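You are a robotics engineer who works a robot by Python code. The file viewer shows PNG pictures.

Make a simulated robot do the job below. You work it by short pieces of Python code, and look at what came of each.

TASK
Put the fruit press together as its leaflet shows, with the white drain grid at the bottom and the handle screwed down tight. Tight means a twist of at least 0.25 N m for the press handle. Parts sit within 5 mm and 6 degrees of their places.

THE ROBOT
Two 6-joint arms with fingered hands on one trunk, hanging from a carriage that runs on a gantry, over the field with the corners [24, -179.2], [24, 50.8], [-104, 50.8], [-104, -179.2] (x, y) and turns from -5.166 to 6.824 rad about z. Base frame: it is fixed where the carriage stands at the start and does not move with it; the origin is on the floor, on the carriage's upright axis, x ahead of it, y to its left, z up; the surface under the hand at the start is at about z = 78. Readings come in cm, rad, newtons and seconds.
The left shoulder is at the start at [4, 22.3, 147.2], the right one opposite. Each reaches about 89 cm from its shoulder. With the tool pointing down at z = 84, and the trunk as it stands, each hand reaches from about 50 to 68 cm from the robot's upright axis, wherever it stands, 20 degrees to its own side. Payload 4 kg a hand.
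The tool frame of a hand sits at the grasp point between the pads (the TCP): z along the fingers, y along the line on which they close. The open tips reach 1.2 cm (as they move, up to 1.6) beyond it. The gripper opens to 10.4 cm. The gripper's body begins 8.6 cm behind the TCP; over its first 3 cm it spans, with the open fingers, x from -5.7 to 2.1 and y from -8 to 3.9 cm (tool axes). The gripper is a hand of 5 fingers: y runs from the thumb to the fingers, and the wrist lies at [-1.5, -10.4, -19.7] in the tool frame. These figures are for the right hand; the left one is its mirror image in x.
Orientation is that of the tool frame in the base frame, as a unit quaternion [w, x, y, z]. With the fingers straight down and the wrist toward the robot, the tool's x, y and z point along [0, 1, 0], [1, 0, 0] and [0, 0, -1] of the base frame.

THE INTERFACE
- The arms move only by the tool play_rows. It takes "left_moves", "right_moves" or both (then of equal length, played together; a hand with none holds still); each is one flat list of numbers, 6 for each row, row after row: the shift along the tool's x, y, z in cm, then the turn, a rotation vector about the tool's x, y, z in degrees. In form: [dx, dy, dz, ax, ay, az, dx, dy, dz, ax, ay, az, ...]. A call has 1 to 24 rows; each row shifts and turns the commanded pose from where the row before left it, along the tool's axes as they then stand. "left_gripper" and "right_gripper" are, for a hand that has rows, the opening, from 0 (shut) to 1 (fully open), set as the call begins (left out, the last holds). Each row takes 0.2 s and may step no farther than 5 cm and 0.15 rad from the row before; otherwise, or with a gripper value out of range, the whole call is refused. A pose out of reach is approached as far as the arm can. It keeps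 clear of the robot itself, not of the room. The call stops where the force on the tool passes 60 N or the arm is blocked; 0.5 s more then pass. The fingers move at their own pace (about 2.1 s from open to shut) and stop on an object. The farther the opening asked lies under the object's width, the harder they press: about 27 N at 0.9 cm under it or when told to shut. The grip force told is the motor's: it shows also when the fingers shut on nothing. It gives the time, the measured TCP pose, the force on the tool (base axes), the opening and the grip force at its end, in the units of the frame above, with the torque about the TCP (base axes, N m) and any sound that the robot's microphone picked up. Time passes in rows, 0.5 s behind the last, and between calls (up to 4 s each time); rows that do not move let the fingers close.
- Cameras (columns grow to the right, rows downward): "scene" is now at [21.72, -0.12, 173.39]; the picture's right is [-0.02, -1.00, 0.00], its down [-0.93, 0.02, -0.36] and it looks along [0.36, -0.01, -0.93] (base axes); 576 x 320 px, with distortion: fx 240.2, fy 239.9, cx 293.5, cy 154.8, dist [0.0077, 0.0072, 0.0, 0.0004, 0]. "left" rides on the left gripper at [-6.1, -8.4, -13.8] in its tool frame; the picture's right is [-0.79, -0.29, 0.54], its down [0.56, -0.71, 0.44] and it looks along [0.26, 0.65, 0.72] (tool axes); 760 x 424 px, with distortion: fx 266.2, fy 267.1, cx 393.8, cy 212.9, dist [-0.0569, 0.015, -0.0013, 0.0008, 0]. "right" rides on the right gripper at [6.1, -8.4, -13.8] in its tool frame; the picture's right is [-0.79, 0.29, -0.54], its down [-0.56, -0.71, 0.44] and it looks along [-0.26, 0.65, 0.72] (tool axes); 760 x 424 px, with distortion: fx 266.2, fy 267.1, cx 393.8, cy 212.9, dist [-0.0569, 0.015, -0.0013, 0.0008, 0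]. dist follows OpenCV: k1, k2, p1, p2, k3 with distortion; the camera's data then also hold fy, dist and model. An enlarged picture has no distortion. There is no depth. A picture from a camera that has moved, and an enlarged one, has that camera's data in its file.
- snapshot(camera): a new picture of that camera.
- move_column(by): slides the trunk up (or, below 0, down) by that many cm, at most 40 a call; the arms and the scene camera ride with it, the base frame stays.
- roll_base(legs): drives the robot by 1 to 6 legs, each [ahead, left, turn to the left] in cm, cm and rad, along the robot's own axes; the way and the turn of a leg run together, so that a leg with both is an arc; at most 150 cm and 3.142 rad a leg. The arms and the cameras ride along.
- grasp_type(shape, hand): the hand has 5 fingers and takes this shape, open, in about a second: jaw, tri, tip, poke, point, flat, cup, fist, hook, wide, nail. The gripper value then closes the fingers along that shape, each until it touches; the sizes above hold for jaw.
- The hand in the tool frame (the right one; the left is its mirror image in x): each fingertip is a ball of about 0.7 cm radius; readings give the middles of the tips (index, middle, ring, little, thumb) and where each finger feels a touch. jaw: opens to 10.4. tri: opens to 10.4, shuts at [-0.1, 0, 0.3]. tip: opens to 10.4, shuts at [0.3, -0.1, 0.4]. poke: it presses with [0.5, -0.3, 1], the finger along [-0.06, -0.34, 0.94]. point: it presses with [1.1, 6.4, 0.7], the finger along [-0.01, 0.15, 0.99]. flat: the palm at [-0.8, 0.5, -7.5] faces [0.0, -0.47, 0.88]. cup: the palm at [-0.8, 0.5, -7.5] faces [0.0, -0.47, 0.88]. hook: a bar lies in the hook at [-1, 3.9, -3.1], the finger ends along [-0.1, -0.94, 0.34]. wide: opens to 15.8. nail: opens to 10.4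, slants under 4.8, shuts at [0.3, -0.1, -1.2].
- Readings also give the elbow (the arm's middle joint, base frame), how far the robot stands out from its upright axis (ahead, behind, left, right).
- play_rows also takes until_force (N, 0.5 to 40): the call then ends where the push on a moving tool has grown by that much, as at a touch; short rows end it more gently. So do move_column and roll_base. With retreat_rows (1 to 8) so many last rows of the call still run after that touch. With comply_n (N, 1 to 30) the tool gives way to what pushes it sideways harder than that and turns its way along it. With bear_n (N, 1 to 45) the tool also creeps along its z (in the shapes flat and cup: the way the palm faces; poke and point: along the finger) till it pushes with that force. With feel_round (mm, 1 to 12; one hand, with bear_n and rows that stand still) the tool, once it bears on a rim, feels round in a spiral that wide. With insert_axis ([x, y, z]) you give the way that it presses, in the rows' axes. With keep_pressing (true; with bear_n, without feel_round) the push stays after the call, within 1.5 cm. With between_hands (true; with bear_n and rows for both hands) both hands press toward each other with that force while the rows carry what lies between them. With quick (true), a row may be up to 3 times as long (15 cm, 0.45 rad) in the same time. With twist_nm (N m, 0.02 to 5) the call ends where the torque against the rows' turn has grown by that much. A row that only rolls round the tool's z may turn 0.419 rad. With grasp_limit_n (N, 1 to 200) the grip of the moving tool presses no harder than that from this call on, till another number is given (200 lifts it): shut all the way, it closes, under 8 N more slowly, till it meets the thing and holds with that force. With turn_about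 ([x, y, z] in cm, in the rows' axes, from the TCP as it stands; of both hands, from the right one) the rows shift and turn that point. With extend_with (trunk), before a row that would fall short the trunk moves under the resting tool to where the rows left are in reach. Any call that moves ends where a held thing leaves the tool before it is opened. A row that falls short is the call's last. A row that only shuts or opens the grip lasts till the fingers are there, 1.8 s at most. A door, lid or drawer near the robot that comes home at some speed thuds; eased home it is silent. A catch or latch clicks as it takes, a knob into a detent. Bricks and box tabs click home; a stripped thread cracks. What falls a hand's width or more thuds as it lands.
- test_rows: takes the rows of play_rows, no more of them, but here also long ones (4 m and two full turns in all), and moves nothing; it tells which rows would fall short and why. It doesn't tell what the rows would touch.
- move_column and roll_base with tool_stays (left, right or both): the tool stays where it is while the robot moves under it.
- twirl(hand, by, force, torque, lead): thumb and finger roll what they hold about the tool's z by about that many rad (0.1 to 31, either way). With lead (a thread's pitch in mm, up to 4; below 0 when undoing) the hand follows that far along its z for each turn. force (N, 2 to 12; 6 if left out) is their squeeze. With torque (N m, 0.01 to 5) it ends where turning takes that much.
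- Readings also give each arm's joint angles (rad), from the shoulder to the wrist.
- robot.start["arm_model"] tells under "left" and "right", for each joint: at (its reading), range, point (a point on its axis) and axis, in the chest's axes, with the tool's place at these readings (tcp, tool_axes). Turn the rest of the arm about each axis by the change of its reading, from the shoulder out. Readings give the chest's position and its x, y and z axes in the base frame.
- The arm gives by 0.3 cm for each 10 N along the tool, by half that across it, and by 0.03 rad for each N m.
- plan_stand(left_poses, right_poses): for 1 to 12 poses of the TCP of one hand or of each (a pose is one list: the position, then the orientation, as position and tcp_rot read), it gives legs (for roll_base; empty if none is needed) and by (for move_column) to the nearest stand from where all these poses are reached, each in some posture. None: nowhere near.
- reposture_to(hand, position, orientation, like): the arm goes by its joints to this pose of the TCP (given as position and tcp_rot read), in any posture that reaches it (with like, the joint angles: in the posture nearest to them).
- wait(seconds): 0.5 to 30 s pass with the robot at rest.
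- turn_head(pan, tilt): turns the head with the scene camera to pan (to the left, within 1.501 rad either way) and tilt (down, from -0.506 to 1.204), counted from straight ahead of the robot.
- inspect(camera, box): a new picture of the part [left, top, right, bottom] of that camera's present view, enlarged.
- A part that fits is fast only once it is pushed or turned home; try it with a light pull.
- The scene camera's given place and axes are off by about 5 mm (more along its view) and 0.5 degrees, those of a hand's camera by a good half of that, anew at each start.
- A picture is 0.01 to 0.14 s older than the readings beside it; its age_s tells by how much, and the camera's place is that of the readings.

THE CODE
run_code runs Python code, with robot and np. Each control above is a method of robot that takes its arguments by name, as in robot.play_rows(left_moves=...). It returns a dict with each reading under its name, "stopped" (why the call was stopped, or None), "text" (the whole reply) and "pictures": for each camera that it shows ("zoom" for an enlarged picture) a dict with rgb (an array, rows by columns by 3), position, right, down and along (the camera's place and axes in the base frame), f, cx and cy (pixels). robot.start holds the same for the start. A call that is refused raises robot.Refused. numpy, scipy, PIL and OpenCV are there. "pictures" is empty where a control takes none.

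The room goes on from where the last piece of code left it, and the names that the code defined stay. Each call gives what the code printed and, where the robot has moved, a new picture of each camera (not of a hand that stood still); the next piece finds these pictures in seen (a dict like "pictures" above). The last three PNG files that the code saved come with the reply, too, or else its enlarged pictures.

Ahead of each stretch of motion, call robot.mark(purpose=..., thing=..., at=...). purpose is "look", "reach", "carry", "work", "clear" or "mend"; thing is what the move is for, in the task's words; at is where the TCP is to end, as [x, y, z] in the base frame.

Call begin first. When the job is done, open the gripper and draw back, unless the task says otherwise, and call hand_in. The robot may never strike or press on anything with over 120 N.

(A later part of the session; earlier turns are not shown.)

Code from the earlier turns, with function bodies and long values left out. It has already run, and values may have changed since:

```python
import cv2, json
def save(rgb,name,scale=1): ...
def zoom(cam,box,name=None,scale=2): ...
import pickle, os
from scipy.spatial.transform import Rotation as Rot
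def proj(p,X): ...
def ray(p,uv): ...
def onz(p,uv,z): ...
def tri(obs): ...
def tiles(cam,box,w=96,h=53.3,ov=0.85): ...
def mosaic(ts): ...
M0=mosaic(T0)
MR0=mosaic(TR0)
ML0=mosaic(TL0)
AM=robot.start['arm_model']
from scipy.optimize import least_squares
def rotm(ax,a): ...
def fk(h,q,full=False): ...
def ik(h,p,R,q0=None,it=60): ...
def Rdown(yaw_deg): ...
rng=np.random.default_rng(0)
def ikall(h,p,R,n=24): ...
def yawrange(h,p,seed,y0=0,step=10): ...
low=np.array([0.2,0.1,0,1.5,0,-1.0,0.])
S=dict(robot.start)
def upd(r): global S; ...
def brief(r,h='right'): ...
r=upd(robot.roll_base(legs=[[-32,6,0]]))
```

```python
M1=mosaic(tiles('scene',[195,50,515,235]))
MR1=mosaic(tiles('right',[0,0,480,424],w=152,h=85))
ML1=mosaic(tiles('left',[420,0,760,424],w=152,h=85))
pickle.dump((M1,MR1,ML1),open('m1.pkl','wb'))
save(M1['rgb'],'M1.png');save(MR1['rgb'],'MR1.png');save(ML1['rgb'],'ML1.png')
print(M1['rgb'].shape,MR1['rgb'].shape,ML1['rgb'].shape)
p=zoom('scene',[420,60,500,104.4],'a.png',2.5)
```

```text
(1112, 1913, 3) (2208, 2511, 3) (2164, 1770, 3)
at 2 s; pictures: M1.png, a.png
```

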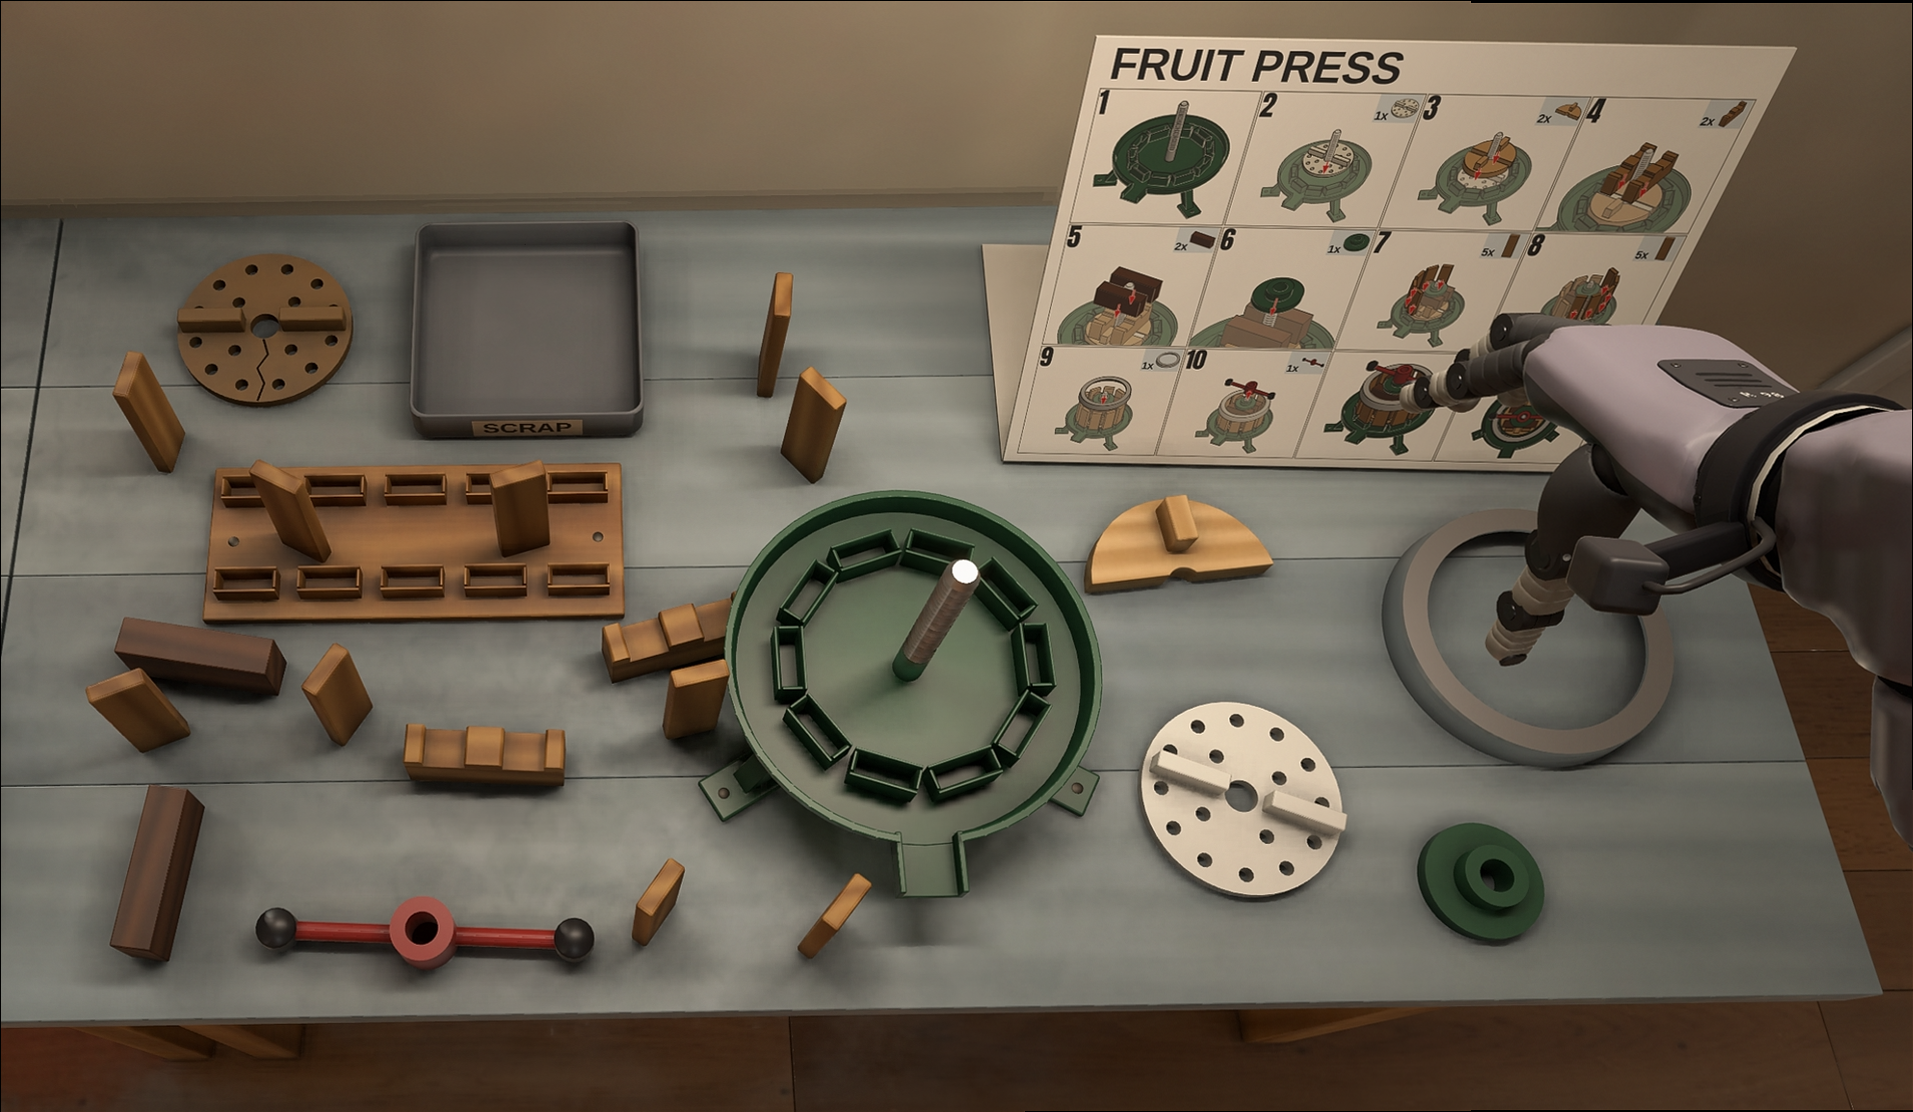

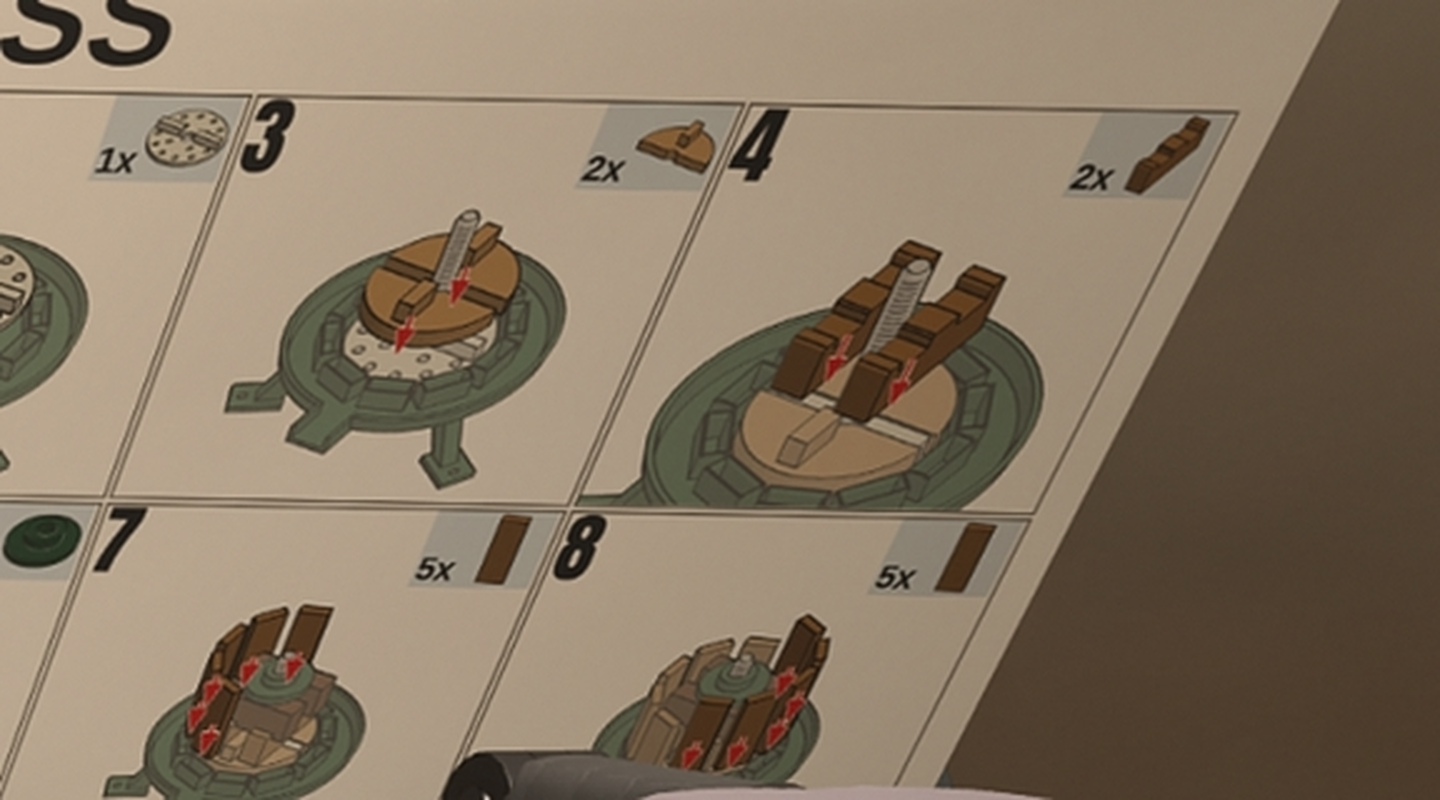

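View /workdir/runs/start0/M1.png

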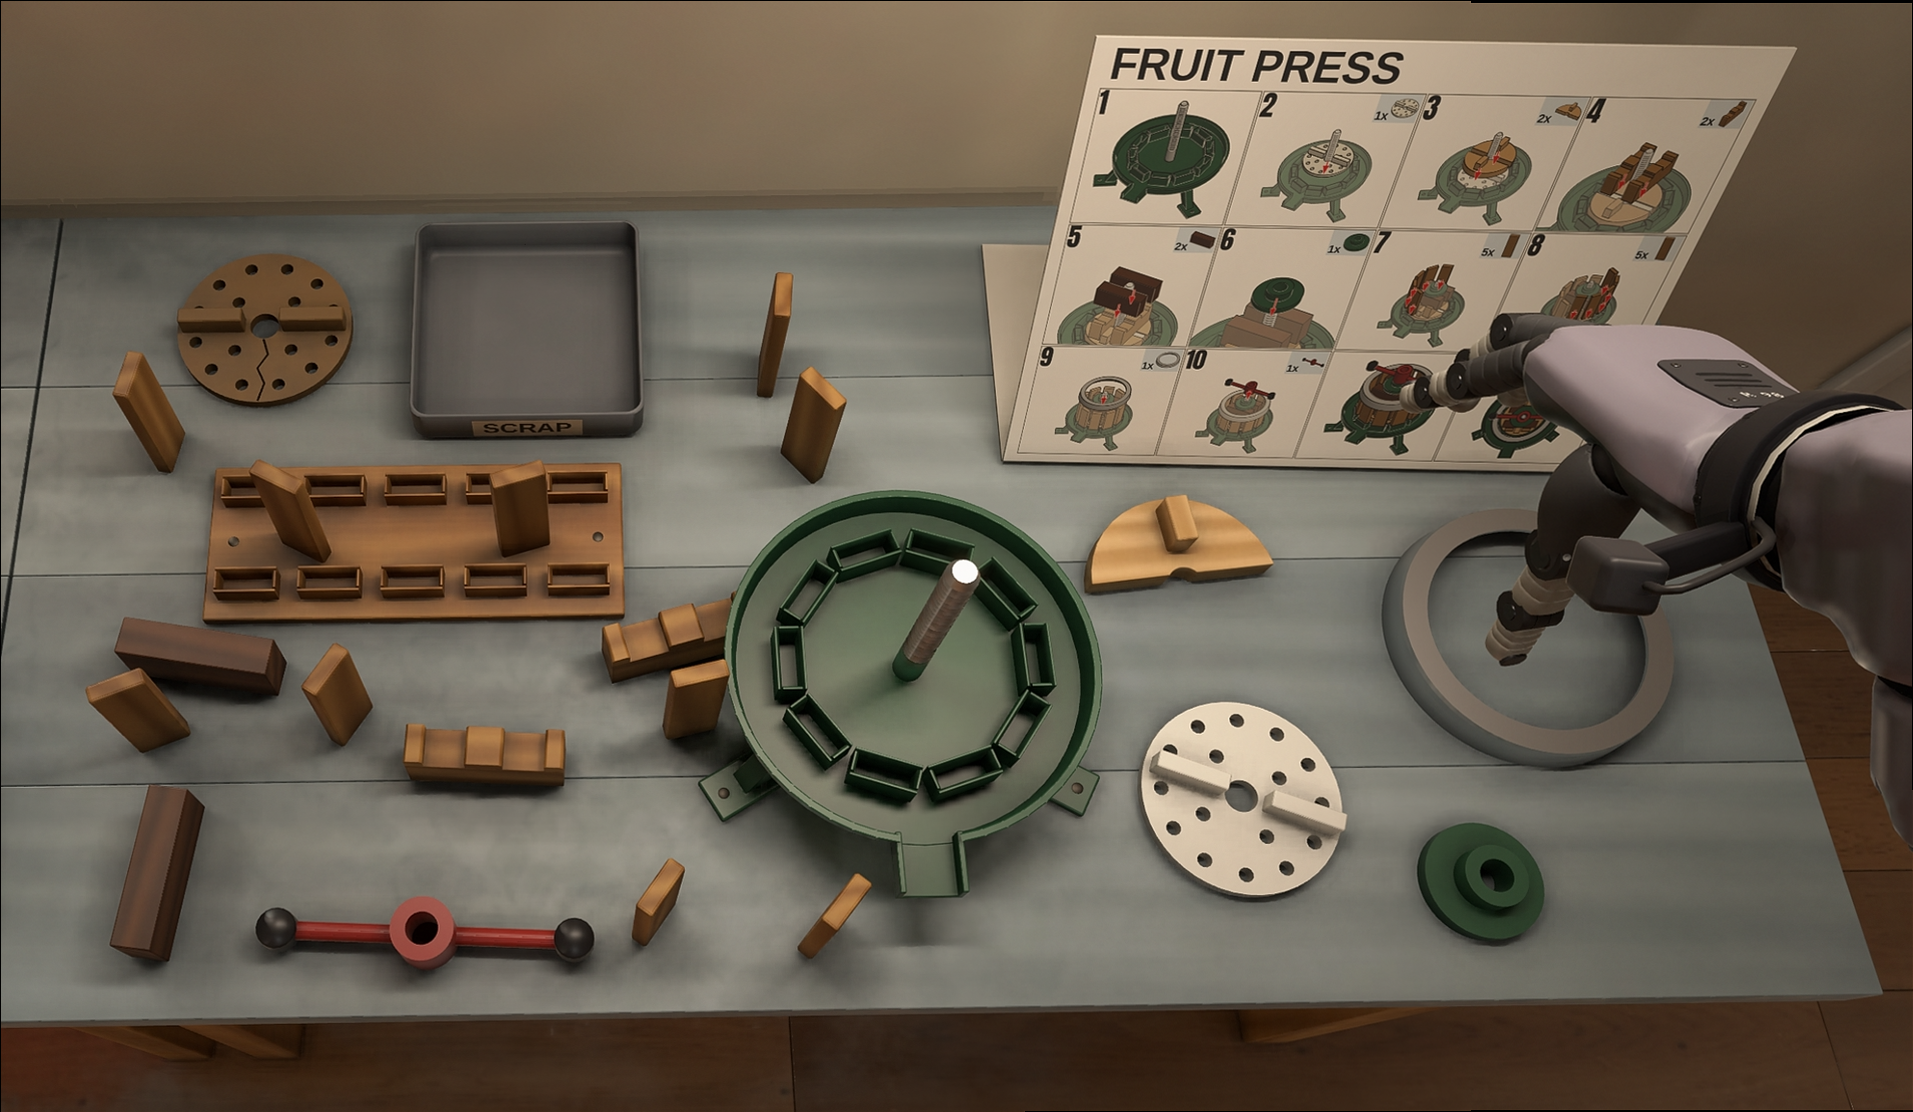

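View /workdir/runs/start0/MR1.png

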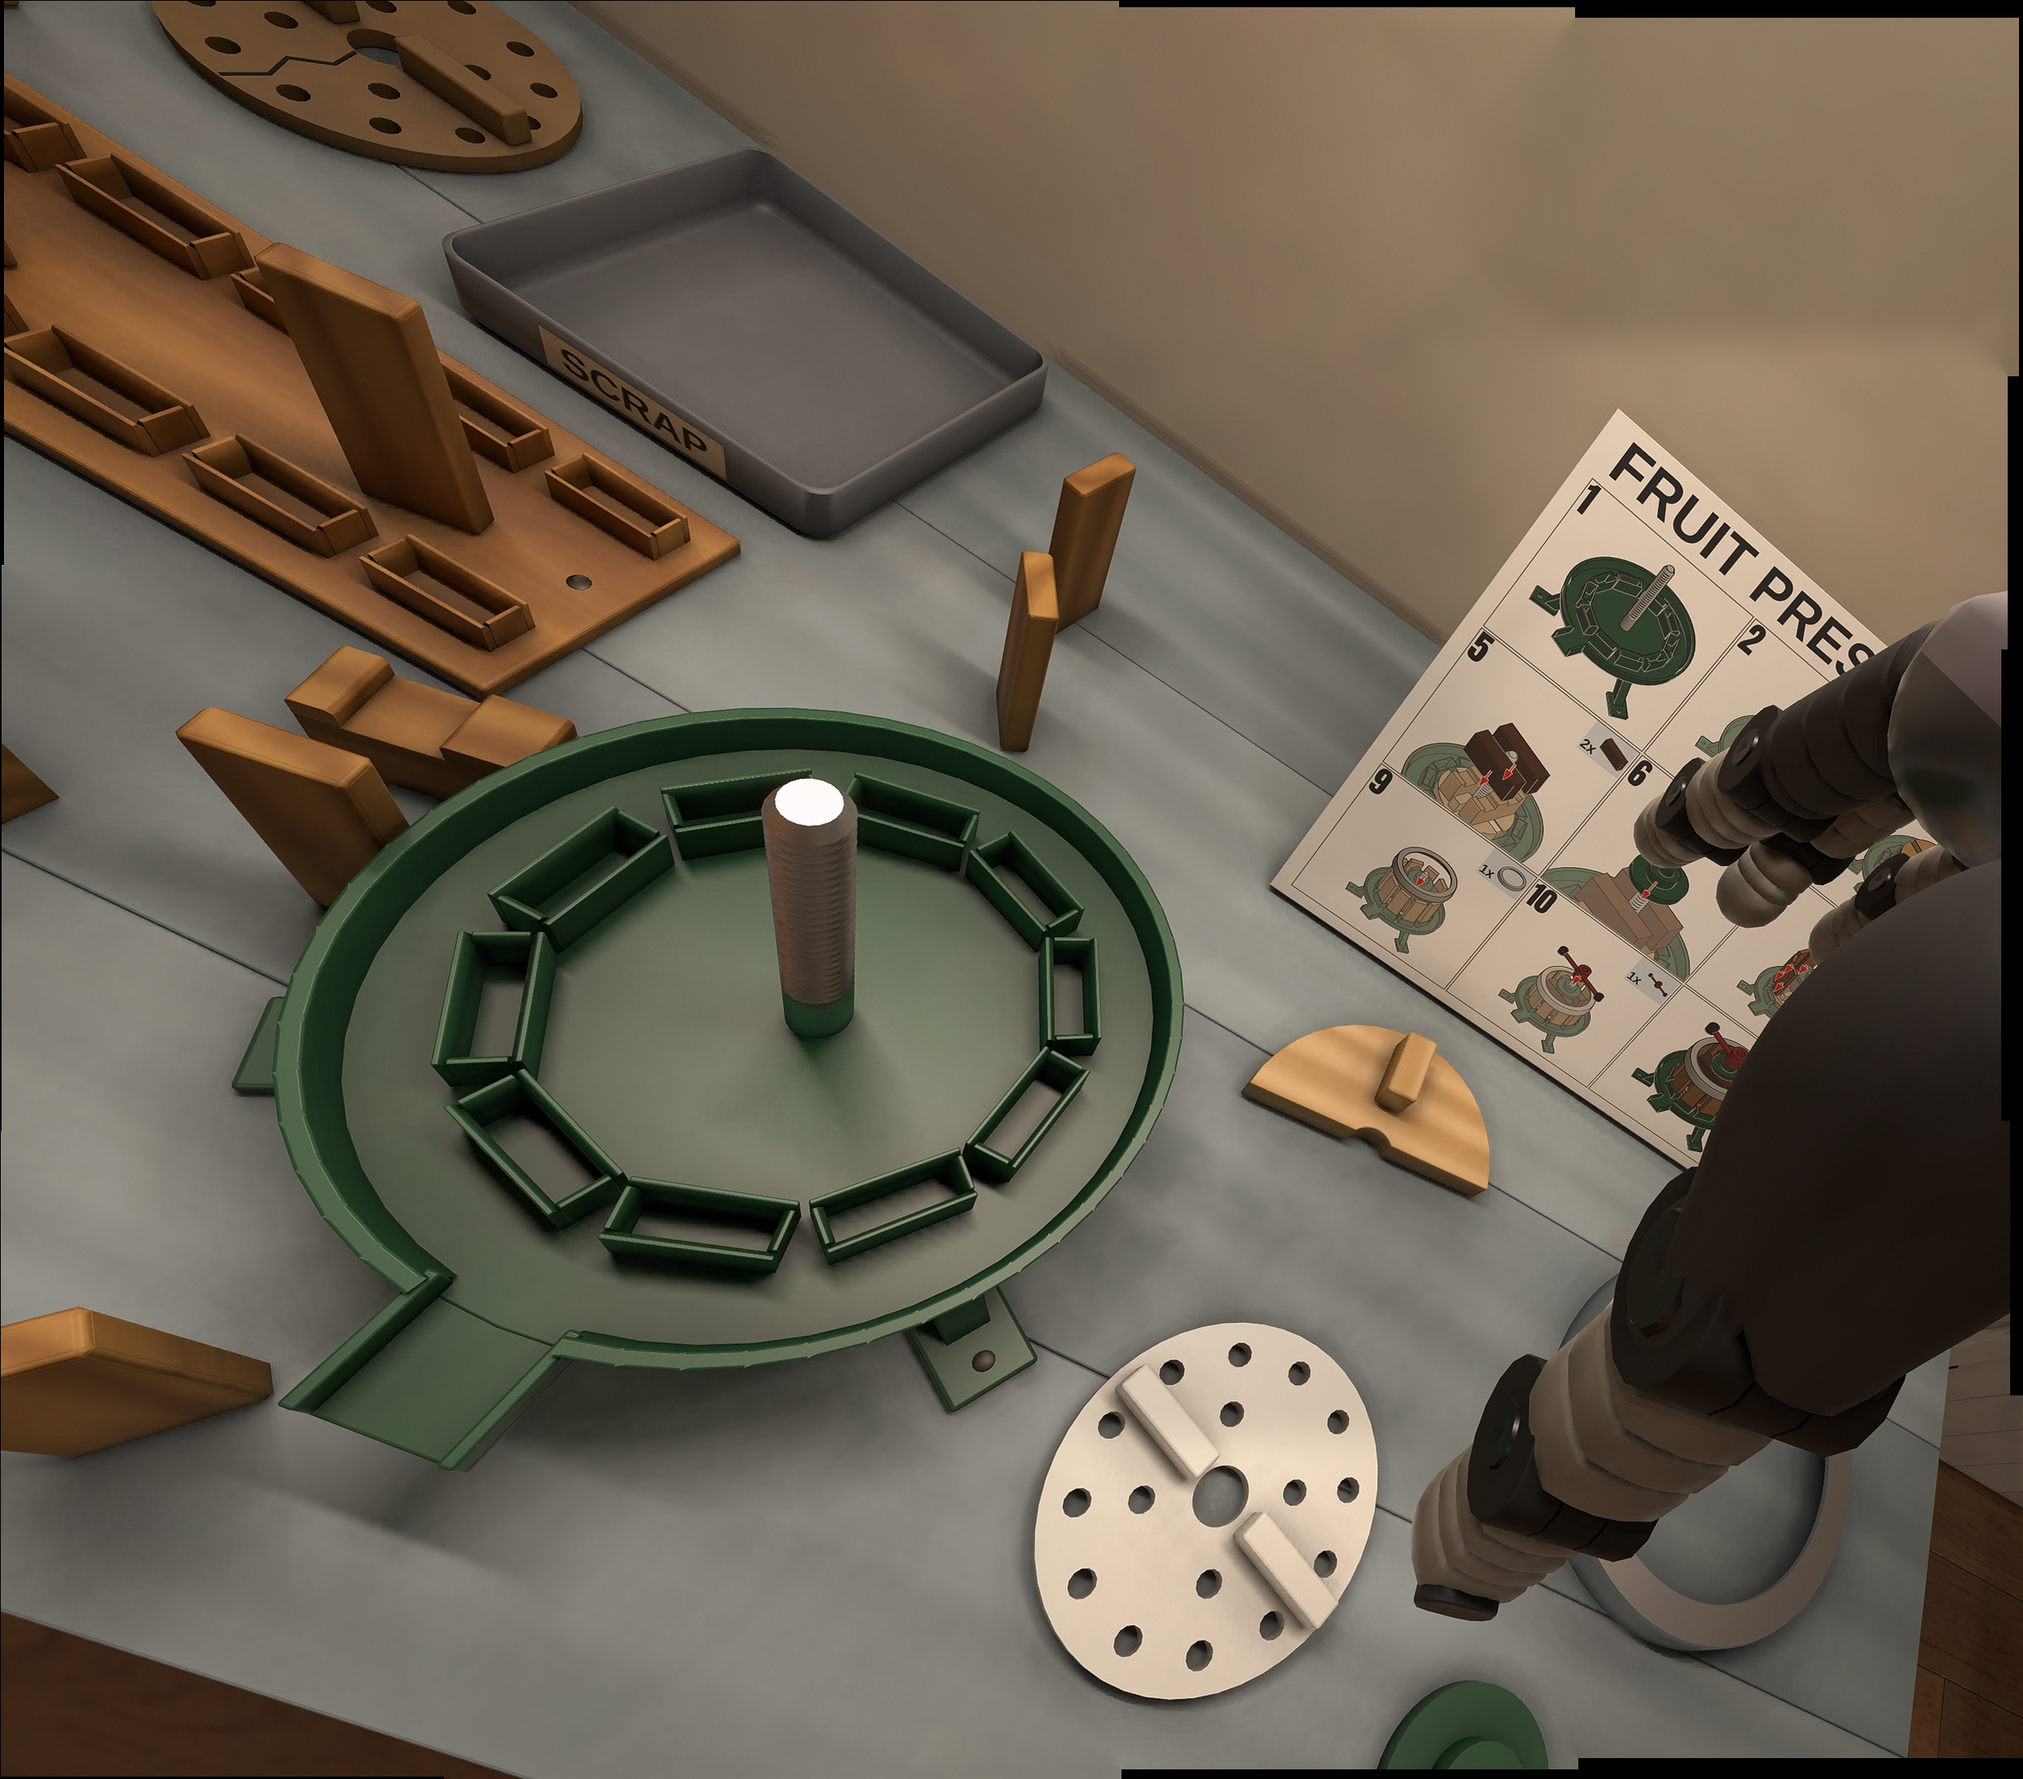

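View /workdir/runs/start0/ML1.png

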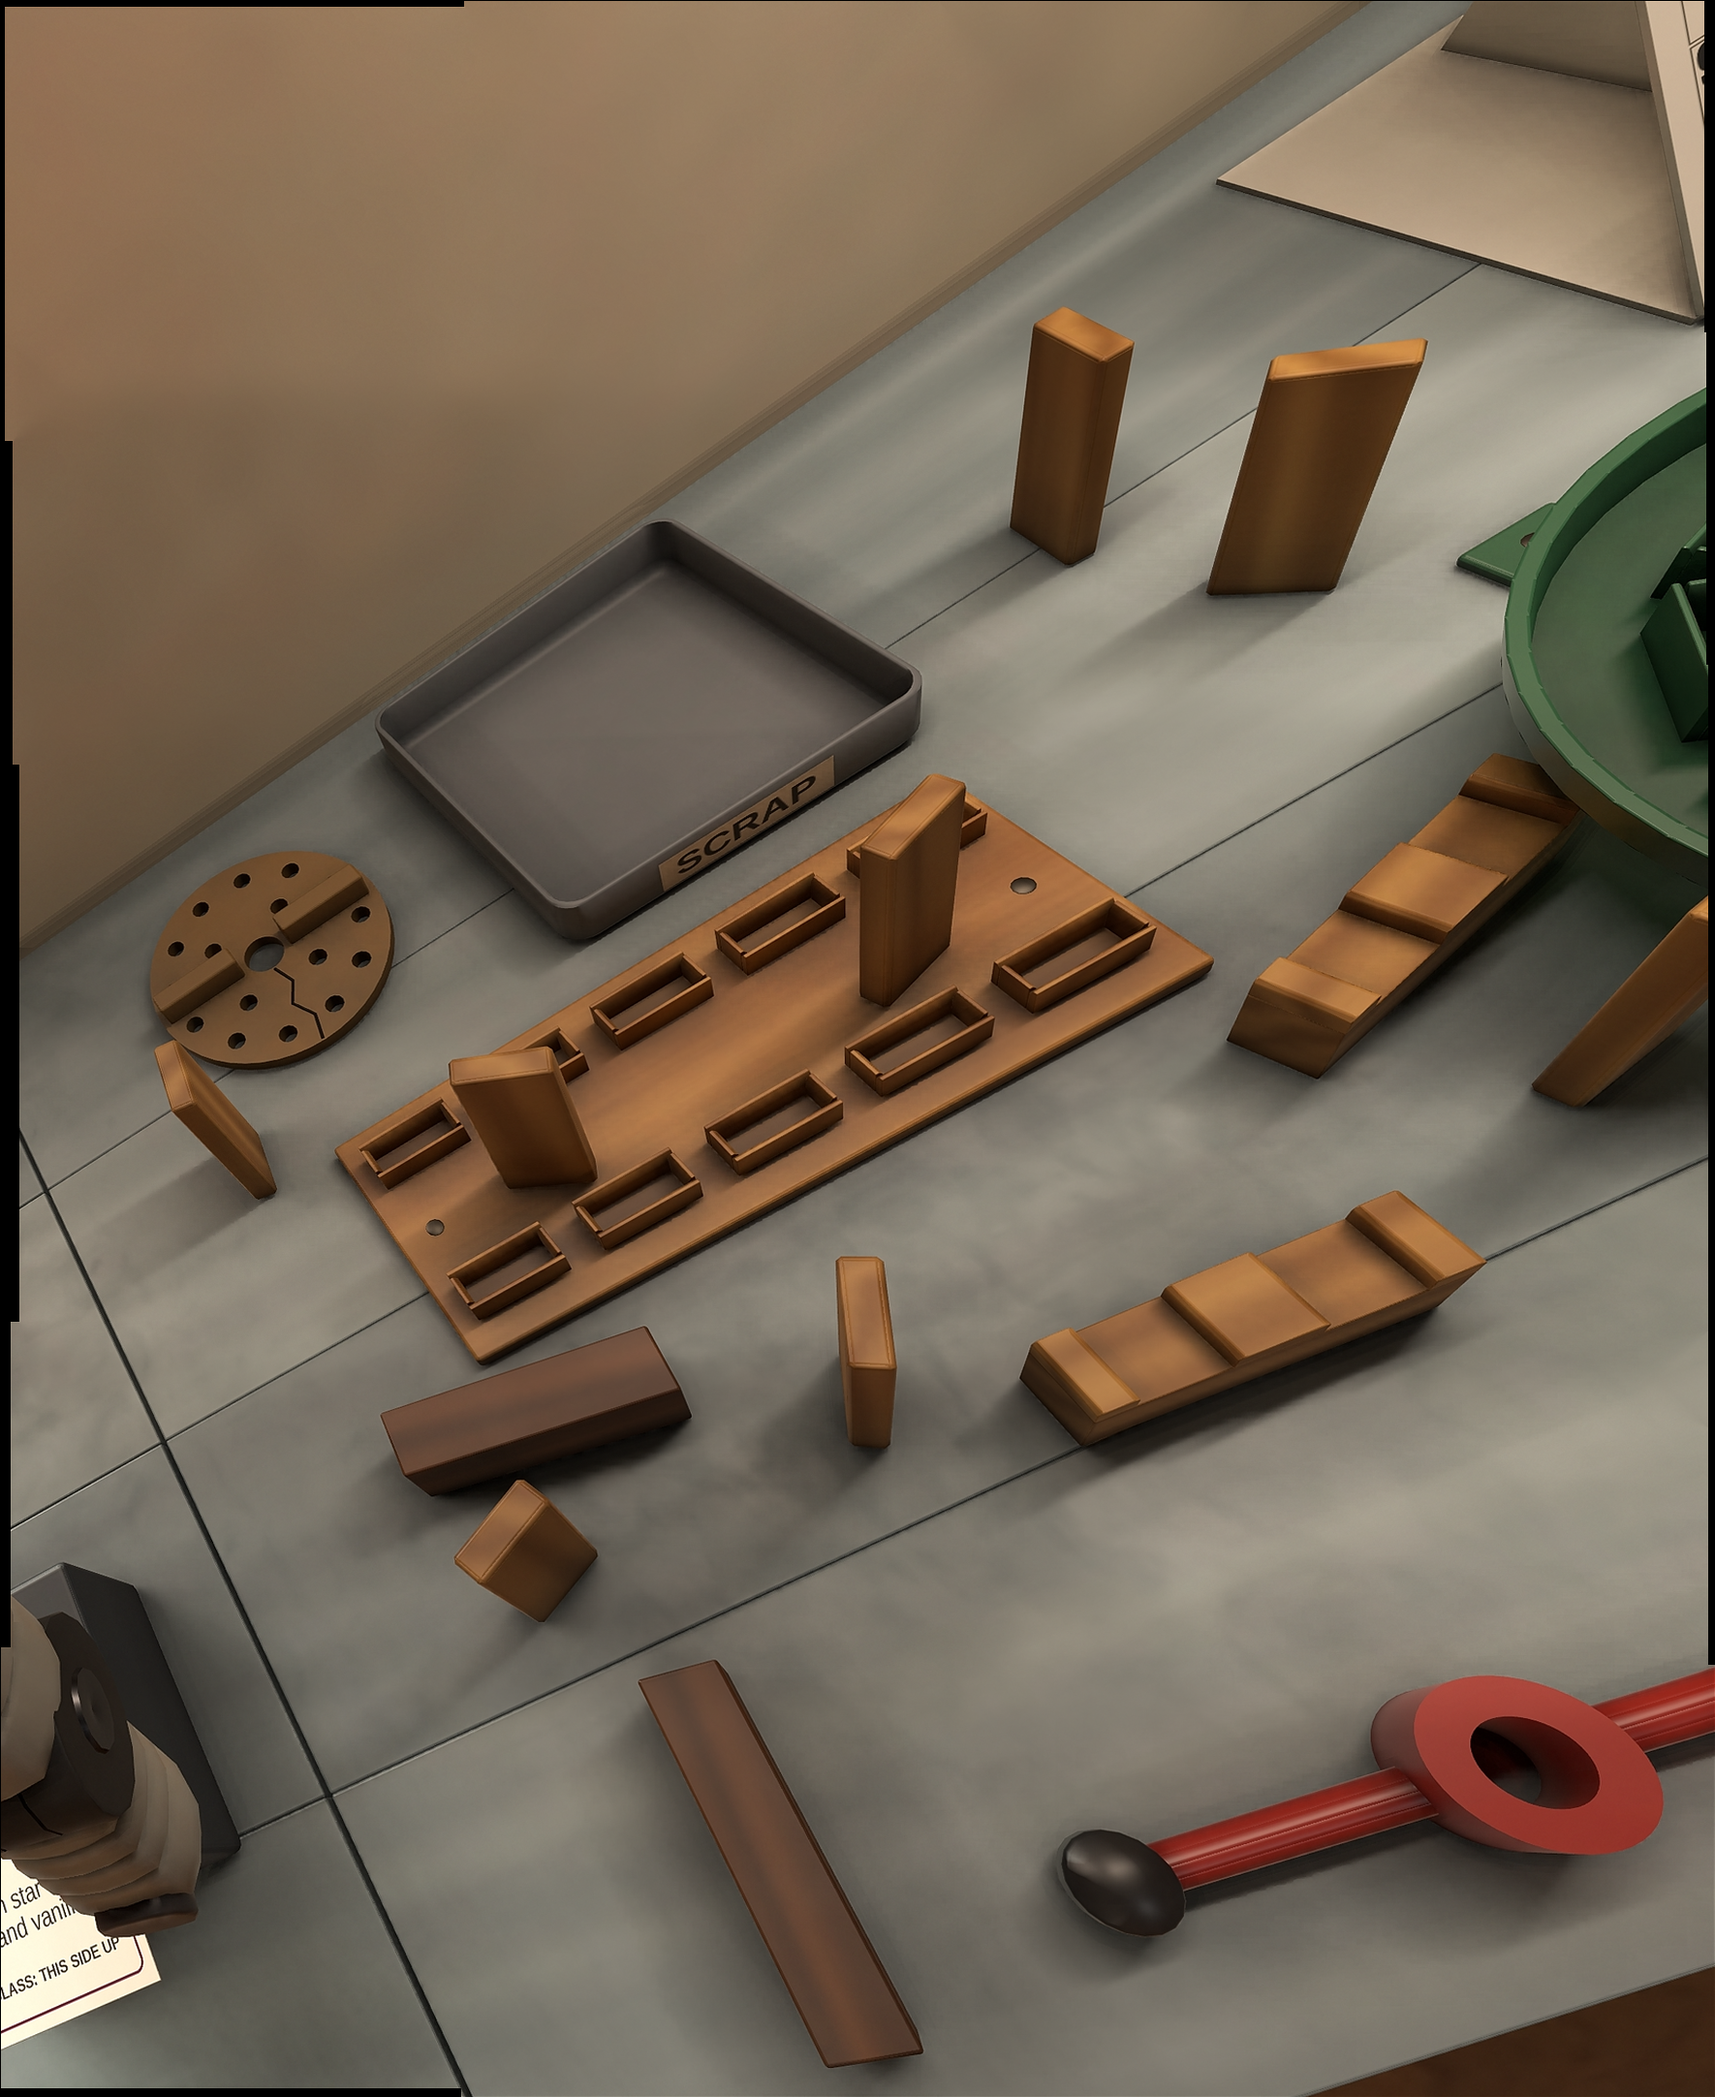

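```python
p=zoom('scene',[0,0,230,260],'a.png',1.6)
p=zoom('left',[100,250,480,424],'b.png',1.2)
```

```text
at 2 s; pictures: a.png, b.png
```

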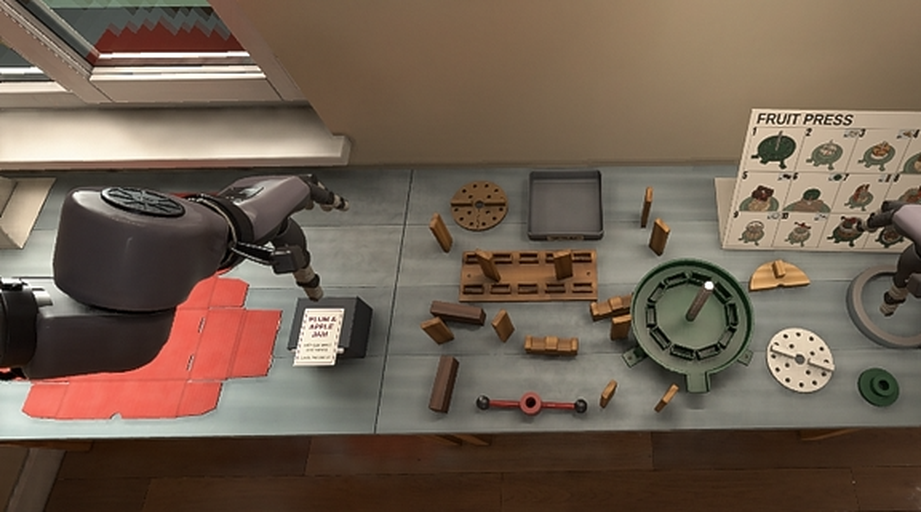

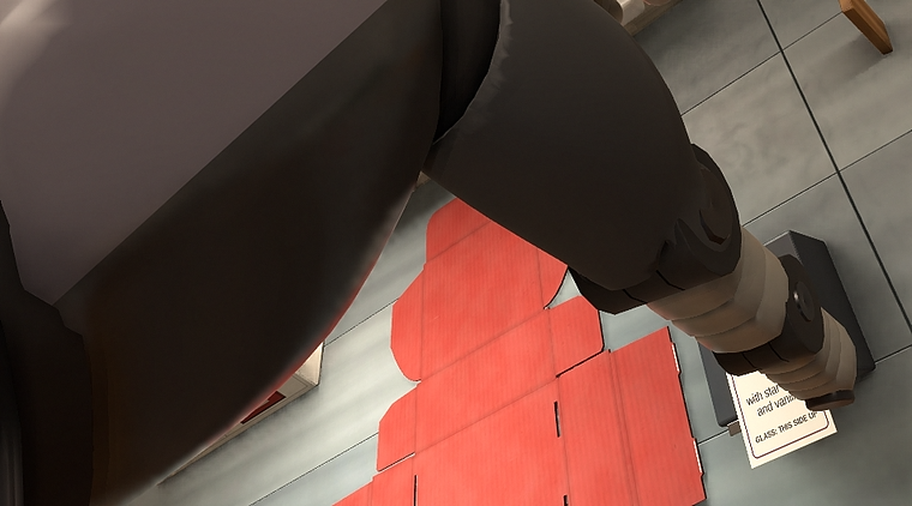

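```python
np.set_printoptions(precision=3,suppress=True,linewidth=150)
for a,b in ((M0,M1),(MR0,MR1),(ML0,ML1)):
    print(a['position'],b['position'],b['position']-a['position']); print('   ',repr(a['along']),repr(b['along']),list(a['right']),list(b['right']))
def quatR(q): return Rot.from_quat([q[1],q[2],q[3],q[0]]).as_matrix()
def Rquat(R):
    x,y,z,w=Rot.from_matrix(R).as_quat(); return [w,x,y,z]
for st,p in ((robot.start,MR0),(S,MR1)):
    R=quatR(st['right_tcp_rot']); print(R.T@(p['position']-st['right_position']), st['right_position'], st['right_tcp_rot'])
for st,p in ((robot.start,ML0),(S,ML1)):
    R=quatR(st['left_tcp_rot']); print(R.T@(p['position']-st['left_position']))
k=2511/2044
print('rod top',tri([(M0,(1060,711)),(M1,(964,572)),(MR1,(817*k,809*k))]))
print('foot bolt R',tri([(M1,(1077,788)),(MR1,(993*k,1374*k))]))
print('foot bolt L',tri([(M0,(797,841)),(M1,(723,793))]))
print('grid hole',tri([(M0,(1381,750)),(M1,(1236,720)),(MR1,(1312*k,1386*k))]))
print('spout corner',tri([(M0,(1066,1015)),(M1,(963,893)),(MR1,(455*k,1480*k))]))
k2=1770/1736
print('rack bolt',tri([(M0,(661,517)),(M1,(598,537)),(MR1,(584*k,588*k)),(ML1,(1036*k2,896*k2))]))
print('rack bolt',tri([(M0,(250,522)),(M1,(233,541)),(ML1,(440*k2,1243*k2))]))
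```

```text
[ 21.72  -0.12 173.39] [ -9.44   6.01 173.39] [-31.16   6.13   0.  ]
    array([ 0.362, -0.008, -0.932]) array([ 0.362, -0.008, -0.932]) [np.float64(-0.0209), np.float64(-0.9998), np.float64(0.0)] [np.float64(-0.0209), np.float64(-0.9998), np.float64(0.0)]
[ 40.31 -32.51 130.58] [  9.06 -26.34 130.47] [-31.25   6.17  -0.11]
    array([ 0.647, -0.255, -0.718]) array([ 0.647, -0.258, -0.717]) [np.float64(0.2891), np.float64(-0.7893), np.float64(0.5417)] [np.float64(0.2875), np.float64(-0.7884), np.float64(0.5439)]
[ 41.2   24.32 136.48] [  9.87  30.46 136.4 ] [-31.33   6.14  -0.08]
    array([ 0.647,  0.256, -0.718]) array([ 0.647,  0.257, -0.718]) [np.float64(-0.289), np.float64(-0.7891), np.float64(-0.5422)] [np.float64(-0.2878), np.float64(-0.7891), np.float64(-0.5427)]
[  6.17   -8.33  -13.986] [48.6, -38.68, 116.57] [-0.001, 0.707, 0.707, -0.001]
[  6.11   -8.569 -13.766] [17.59, -32.45, 116.68] [-0.001, 0.707, 0.707, -0.001]
[ -6.23  -8.17 -13.87]
[ -6.19  -8.27 -13.75]
rod top (array([ 21.954, -15.095, 100.357]), [0.09, 0.1, 0.06])
foot bolt R (array([ 14.928, -26.666,  80.339]), [0.13, 0.13])
foot bolt L (array([15.26 , -3.226, 79.247]), [0.1, 0.1])
grid hole (array([ 19.401, -37.862,  80.521]), [0.16, 0.24, 0.23])
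spout corner (array([  7.102, -16.873,  85.715]), [0.03, 0.13, 0.13])
rack bolt (array([33.781,  4.722, 79.996]), [0.31, 0.17, 0.08, 0.38])
rack bolt (array([34.01 , 30.598, 79.77 ]), [0.39, 0.24, 0.61])
at 2 s; pictures: none, as the robot has not moved
```

```python
PICS={'M0':(M0,'scene',1),'M1':(M1,'scene',1),'MR0':(MR0,'right',1/0.6),'MR1':(MR1,'right',2511/2044),'ML0':(ML0,'left',1/0.7),'ML1':(ML1,'left',1770/1736)}
OBS={}
def addobs(name,**kw):
    OBS.setdefault(name,{}).update({k:np.array(v,float)*PICS[k][2] for k,v in kw.items()})
g0=[(1381,750),(1427,768),(1462,807),(1469,907),(1438,941),(1391,950),(1344,930),(1309,889),(1295,837),(1305,790),(1337,758),(1358,796),(1429,825),(1415,900),(1343,871)]
g1=[(1236,720),(1276,734),(1308,765),(1314,842),(1286,868),(1246,875),(1204,860),(1173,827),(1161,788),(1170,751),(1197,726),(1216,756),(1279,778),(1266,836),(1203,813)]
gr=[(1312,1386),(1352,1435),(1361,1504),(1284,1641),(1211,1672),(1139,1657),(1093,1599),(1087,1517),(1122,1439),(1184,1385),(1252,1368),(1244,1427),(1308,1507),(1221,1599),(1153,1514)]
for i in range(15): addobs(f'wg{i}',M0=g0[i],M1=g1[i],MR1=gr[i])
b0=[(266,325),(307,324),(345,303),(368,269),(232,305),(216,271),(259,281),(323,280),(245,199),(281,180),(321,180),(354,198)]
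b1=[(241,384),(278,383),(311,367),(331,340),(211,369),(196,342),(234,350),(290,349),(219,285),(251,269),(287,269),(318,283)]
bl1=[(291,1046),(338,1016),(365,971),(365,925),(239,1053),(197,1037),(251,1014),(321,968),(178,960),(203,920),(244,891),(293,881)]
bl0=[(260,441),(299,424),(320,386),(315,341),(215,436),(177,408),(222,401),(280,372),(155,330),(174,298),(207,280),(248,282)]
for i in range(12): addobs(f'bg{i}',M0=b0[i],M1=b1[i],ML1=bl1[i],ML0=bl0[i])
for i,v in ((0,(225,45)),(1,(296,93)),(2,(389,126)),(3,(474,136)),(7,(387,91))): addobs(f'bg{i}',MR1=v)
addobs('leafTL',M0=(1218,31),M1=(1096,36),MR1=(1635,413),MR0=(613,29))
addobs('leafBL',M0=(1119,417),M1=(1003,461),MR1=(1284,896),MR0=(366,436))
addobs('leafTR',M1=(1796,47),MR0=(1280,477))
addobs('leafback',M0=(1099,147),M1=(983,245),ML1=(1232,183))
addobs('boltF',M0=(973,485),MR0=(63,441))
addobs('boltR',M1=(1077,788),MR1=(993,1374))
addobs('boltL',M0=(797,841),M1=(723,793))
addobs('rackR',M0=(661,517),M1=(598,537),MR1=(584,588),ML1=(1036,896))
addobs('rackL',M0=(250,522),M1=(233,541),ML1=(440,1243))
addobs('rodtop',M0=(1060.5,710.5),M1=(964.5,571.5),MR1=(817,809))
addobs('hubtop',M0=(444,1040),M1=(421.5,928),ML1=(1552,1784))
addobs('seam',M0=(38,322),M1=(37,387),ML1=(48,1204),ML0=(61,524))
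addobs('seam2',M1=(10,575),ML1=(166,1460))
addobs('tcorner',M0=(2120,1097),M1=(1882,994),MR1=(1926,1777))
MOUNT={c:np.zeros(6) for c in ('scene','right','left')}; DPIC={}
def corr(p,d):
    # d: shift (cam axes, cm) and rotvec (cam axes, rad)
    A=np.stack([p['right'],p['down'],p['along']],1); U,_,Vt=np.linalg.svd(A); A=U@Vt
    q=dict(p); q['position']=np.array(p['position'])+A@d[:3]; A2=A@Rot.from_rotvec(d[3:]).as_matrix()
    q['right'],q['down'],q['along']=A2[:,0],A2[:,1],A2[:,2]; return q
def cp(k): return corr(PICS[k][0],MOUNT[PICS[k][1]]+DPIC.get(k,np.zeros(6)))
PTS={}
def bundle(verbose=True):
    names=[n for n in OBS if len(OBS[n])>=2]; pk=[k for k in PICS if any(k in OBS[n] for n in names)]; cams=list(MOUNT)
    X0=np.array([tri([(cp(k),uv) for k,uv in OBS[n].items()])[0] for n in names])
    idx={k:[i for i,n in enumerate(names) if k in OBS[n]] for k in pk}; uvs={k:np.array([OBS[names[i]][k] for i in idx[k]]) for k in pk}
    sm={'scene':np.array([.35,.35,.6,.006,.006,.006]),'right':np.array([.2,.2,.35,.0035,.0035,.0035]),'left':np.array([.2,.2,.35,.0035,.0035,.0035])}
    def res(x):
        m=x[:18].reshape(3,6); dp=x[18:18+6*len(pk)].reshape(-1,6); X=x[18+6*len(pk):].reshape(-1,3); r=[]
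        for i,c in enumerate(cams): r.append(m[i]/sm[c])
        for j,k in enumerate(pk):
            p,c,_=PICS[k]
            r.append(dp[j]/(np.array([.04,.04,.04,.0005,.0005,.0005]) if c=='scene' else np.array([.07,.07,.07,.0015,.0015,.0015])))
            e=(proj(corr(p,m[cams.index(c)]+dp[j]),X[idx[k]])-uvs[k])/p['f']/0.0009
            n=np.linalg.norm(e,axis=1,keepdims=True); e=e/np.sqrt(np.sqrt(1+(n/2)**2))
            r.append(e.ravel())
        return np.concatenate(r)
    x0=np.r_[np.concatenate([MOUNT[c] for c in cams]),np.concatenate([DPIC.get(k,np.zeros(6)) for k in pk]),X0.ravel()]
    s=least_squares(res,x0,x_scale='jac',max_nfev=30); x=s.x
    for i,c in enumerate(cams): MOUNT[c]=x[6*i:6*i+6]
    for j,k in enumerate(pk): DPIC[k]=x[18+6*j:24+6*j]
    X=x[18+6*len(pk):].reshape(-1,3)
    for n,xx in zip(names,X): PTS[n]=xx
    C=np.linalg.inv(s.jac.T@s.jac); sd=np.sqrt(np.diag(C))
    if verbose:
        print('cost',2*s.cost,'n',len(s.fun)-len(x))
        for i,c in enumerate(cams): print(c,MOUNT[c][:3],np.degrees(MOUNT[c][3:]),'sd',sd[6*i:6*i+3],np.degrees(sd[6*i+3:6*i+6]))
        for k in pk:
            e=np.linalg.norm(proj(cp(k),X[idx[k]])-uvs[k],axis=1); print(k,DPIC[k][:3],np.degrees(DPIC[k][3:]),'rms',e.mean().round(1),[(names[idx[k][i]],round(float(e[i]),1)) for i in np.where(e>4)[0]])
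    return {n:sd[18+6*len(pk)+3*i:21+6*len(pk)+3*i] for i,n in enumerate(names)}
SD=bundle()
for n in PTS:
    if n[:2] not in('wg','bg') or n[2:] in ('0','5'): print(n,PTS[n],SD[n])
```

```text
cost 832.6130133099726 n 155
scene [0.129 0.396 0.474] [ 0.121 -0.138 -0.395] sd [0.212 0.196 0.227] [0.105 0.135 0.099]
right [0.163 0.076 0.139] [-0.117  0.172 -0.215] sd [0.162 0.159 0.235] [0.13  0.136 0.122]
left [-0.238  0.035  0.167] [ 0.025 -0.235  0.11 ] sd [0.172 0.165 0.232] [0.14  0.157 0.124]
M0 [-0.003 -0.001  0.   ] [ 0.008 -0.005  0.008] rms 6.6 [('tcorner', 234.3)]
M1 [0.005 0.006 0.002] [-0.007  0.005 -0.011] rms 0.5 []
MR0 [0.013 0.068 0.045] [-0.037  0.038 -0.036] rms 0.2 []
MR1 [ 0.007 -0.058 -0.039] [ 0.016 -0.006 -0.004] rms 10.1 [('tcorner', 255.7)]
ML0 [-0.011  0.033 -0.02 ] [-0.061 -0.008  0.042] rms 0.4 []
ML1 [-0.018 -0.029  0.026] [ 0.066 -0.035 -0.022] rms 0.3 []
wg0 [ 19.793 -38.377  79.166] [0.218 0.218 0.354]
wg5 [  9.23  -37.16   79.131] [0.21  0.216 0.358]
bg0 [47.056 31.221 79.056] [0.222 0.204 0.271]
bg5 [50.815 34.992 78.995] [0.229 0.21  0.302]
leafTL [ 55.269 -25.58  104.522] [0.217 0.173 0.243]
leafBL [ 40.158 -25.099  78.393] [0.219 0.198 0.272]
leafTR [ 53.742 -67.559 104.668] [0.295 0.373 0.364]
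leafback [ 59.454 -25.873  77.953] [0.263 0.235 0.354]
boltF [ 35.88  -15.172  78.636] [0.214 0.199 0.308]
boltR [ 15.299 -27.051  78.797] [0.21  0.198 0.367]
boltL [15.313 -3.312 78.633] [0.21  0.199 0.42 ]
rackR [34.113  4.789 79.14 ] [0.207 0.192 0.249]
rackL [34.135 30.849 79.049] [0.226 0.203 0.328]
rodtop [ 22.165 -15.198  99.825] [0.195 0.169 0.241]
hubtop [ 5.98  16.215 82.227] [0.203 0.192 0.294]
seam [47.596 46.745 78.154] [0.236 0.228 0.313]
seam2 [32.072 46.83  78.155] [0.36  0.326 0.806]
tcorner [   7.815 -126.768   21.41 ] [0.842 5.979 6.802]
at 2 s; pictures: none, as the robot has not moved
```

```python
del OBS['tcorner']; PTS.pop('tcorner')
SD=bundle()
for n in PTS:
    if n[:2] not in('wg','bg') or n[2:] in ('0','5'): print(n,PTS[n],SD[n])
def T(**kw): 
    X,e=tri([(cp(k),np.array(v,float)*PICS[k][2]) for k,v in kw.items()]); return X
W=np.array([PTS[f'wg{i}'] for i in range(15)]); print('white z',W[:,2].mean(), 'inner centre',W[11:].mean(0))
def crop(p,X,half,name=None,out=700,marks=(),k=None):
    # view of picture p round 3D point X, half size in cm
    c=proj(p,X); r=half*p['f']/((np.asarray(X)-p['position'])@p['along']); s=out/(2*r)
    M=np.array([[s,0,out/2-s*c[0]],[0,s,out/2-s*c[1]]]); im=cv2.warpAffine(p['rgb'],M,(out,out),flags=cv2.INTER_CUBIC)
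    q=dict(p);q['rgb']=im;q['f']=p['f']*s;q['cx']=p['cx']*s+M[0,2];q['cy']=p['cy']*s+M[1,2]
    if 'fy' in q:q['fy']=p['fy']*s
    return q
def look(p,X,half,out=600,up=None):
    # virtual pinhole camera at the same place, aimed at X, with base z up (or 'up')
    X=np.asarray(X,float); a=X-p['position']; D=np.linalg.norm(a); a/=D
    u=np.array([1.,0,0.6]) if up is None else np.asarray(up,float)
    r=np.cross(a,u); r/=np.linalg.norm(r); d=np.cross(a,r); f=out/2*D/half
    yy,xx=np.mgrid[:out,:out]; dirs=a+((xx-out/2)/f)[...,None]*r+((yy-out/2)/f)[...,None]*d
    uv=proj(p,p['position']+dirs).astype(np.float32)
    im=cv2.remap(p['rgb'],uv[...,0],uv[...,1],cv2.INTER_CUBIC)
    return dict(rgb=im,position=p['position'],right=r,down=d,along=a,f=f,cx=out/2,cy=out/2)
def ortho(p,z,c,half,out=800):
    yy,xx=np.mgrid[:out,:out]; s=2*half/out
    X=np.stack([c[0]-(yy-out/2)*s,c[1]-(xx-out/2)*s,np.full(xx.shape,float(z))],-1)
    uv=proj(p,X).astype(np.float32); return cv2.remap(p['rgb'],uv[...,0],uv[...,1],cv2.INTER_CUBIC)
def gam(im,g=0.7): return (255*(im/255.)**g).astype(np.uint8)
V=[look(cp(k),[22.1,-15.2,86],10.5,700) for k in ('M0','M1','MR1')]
save(gam(np.hstack([v['rgb'] for v in V]),0.6),'a.png')
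```

```text
cost 35.45748370768038 n 152
scene [0.046 0.241 0.478] [ 0.038 -0.095 -0.392] sd [0.212 0.194 0.227] [0.104 0.135 0.099]
right [0.15  0.133 0.1  ] [-0.022  0.2   -0.2  ] sd [0.162 0.159 0.235] [0.129 0.135 0.122]
left [-0.235  0.026  0.159] [ 0.032 -0.223  0.12 ] sd [0.172 0.165 0.232] [0.14  0.157 0.124]
M0 [-0.004  0.003  0.009] [ 0.001 -0.005  0.005] rms 0.4 []
M1 [ 0.005 -0.    -0.007] [-0.001  0.004 -0.007] rms 0.5 []
MR0 [0.027 0.045 0.033] [-0.033  0.034 -0.04 ] rms 0.2 []
MR1 [-0.008 -0.029 -0.029] [0.029 0.003 0.003] rms 0.3 []
ML0 [-0.009  0.039 -0.027] [-0.069  0.001  0.048] rms 0.4 []
ML1 [-0.02  -0.036  0.033] [ 0.074 -0.042 -0.026] rms 0.3 []
wg0 [ 19.786 -38.345  79.27 ] [0.218 0.218 0.352]
wg5 [  9.243 -37.129  79.25 ] [0.21  0.216 0.358]
bg0 [47.019 31.196 79.156] [0.222 0.204 0.271]
bg5 [50.782 34.96  79.077] [0.229 0.21  0.301]
leafTL [ 55.269 -25.561 104.551] [0.217 0.173 0.243]
leafBL [ 40.181 -25.089  78.402] [0.219 0.198 0.271]
leafTR [ 53.729 -67.493 104.742] [0.295 0.375 0.365]
leafback [ 59.412 -25.85   78.023] [0.263 0.235 0.354]
boltF [ 35.895 -15.157  78.63 ] [0.214 0.199 0.307]
boltR [ 15.308 -27.048  78.829] [0.21  0.198 0.367]
boltL [15.315 -3.292 78.741] [0.21  0.199 0.419]
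rackR [34.104  4.788 79.191] [0.207 0.192 0.248]
rackL [34.125 30.829 79.13 ] [0.226 0.203 0.328]
rodtop [ 22.168 -15.177  99.764] [0.194 0.169 0.239]
hubtop [ 6.    16.229 82.332] [0.203 0.192 0.294]
seam [47.571 46.699 78.234] [0.236 0.228 0.313]
seam2 [32.062 46.786 78.248] [0.361 0.326 0.81 ]
white z 79.28181415866534 inner centre [ 14.519 -37.737  79.309]
at 2 s; pictures: none, as the robot has not moved
```

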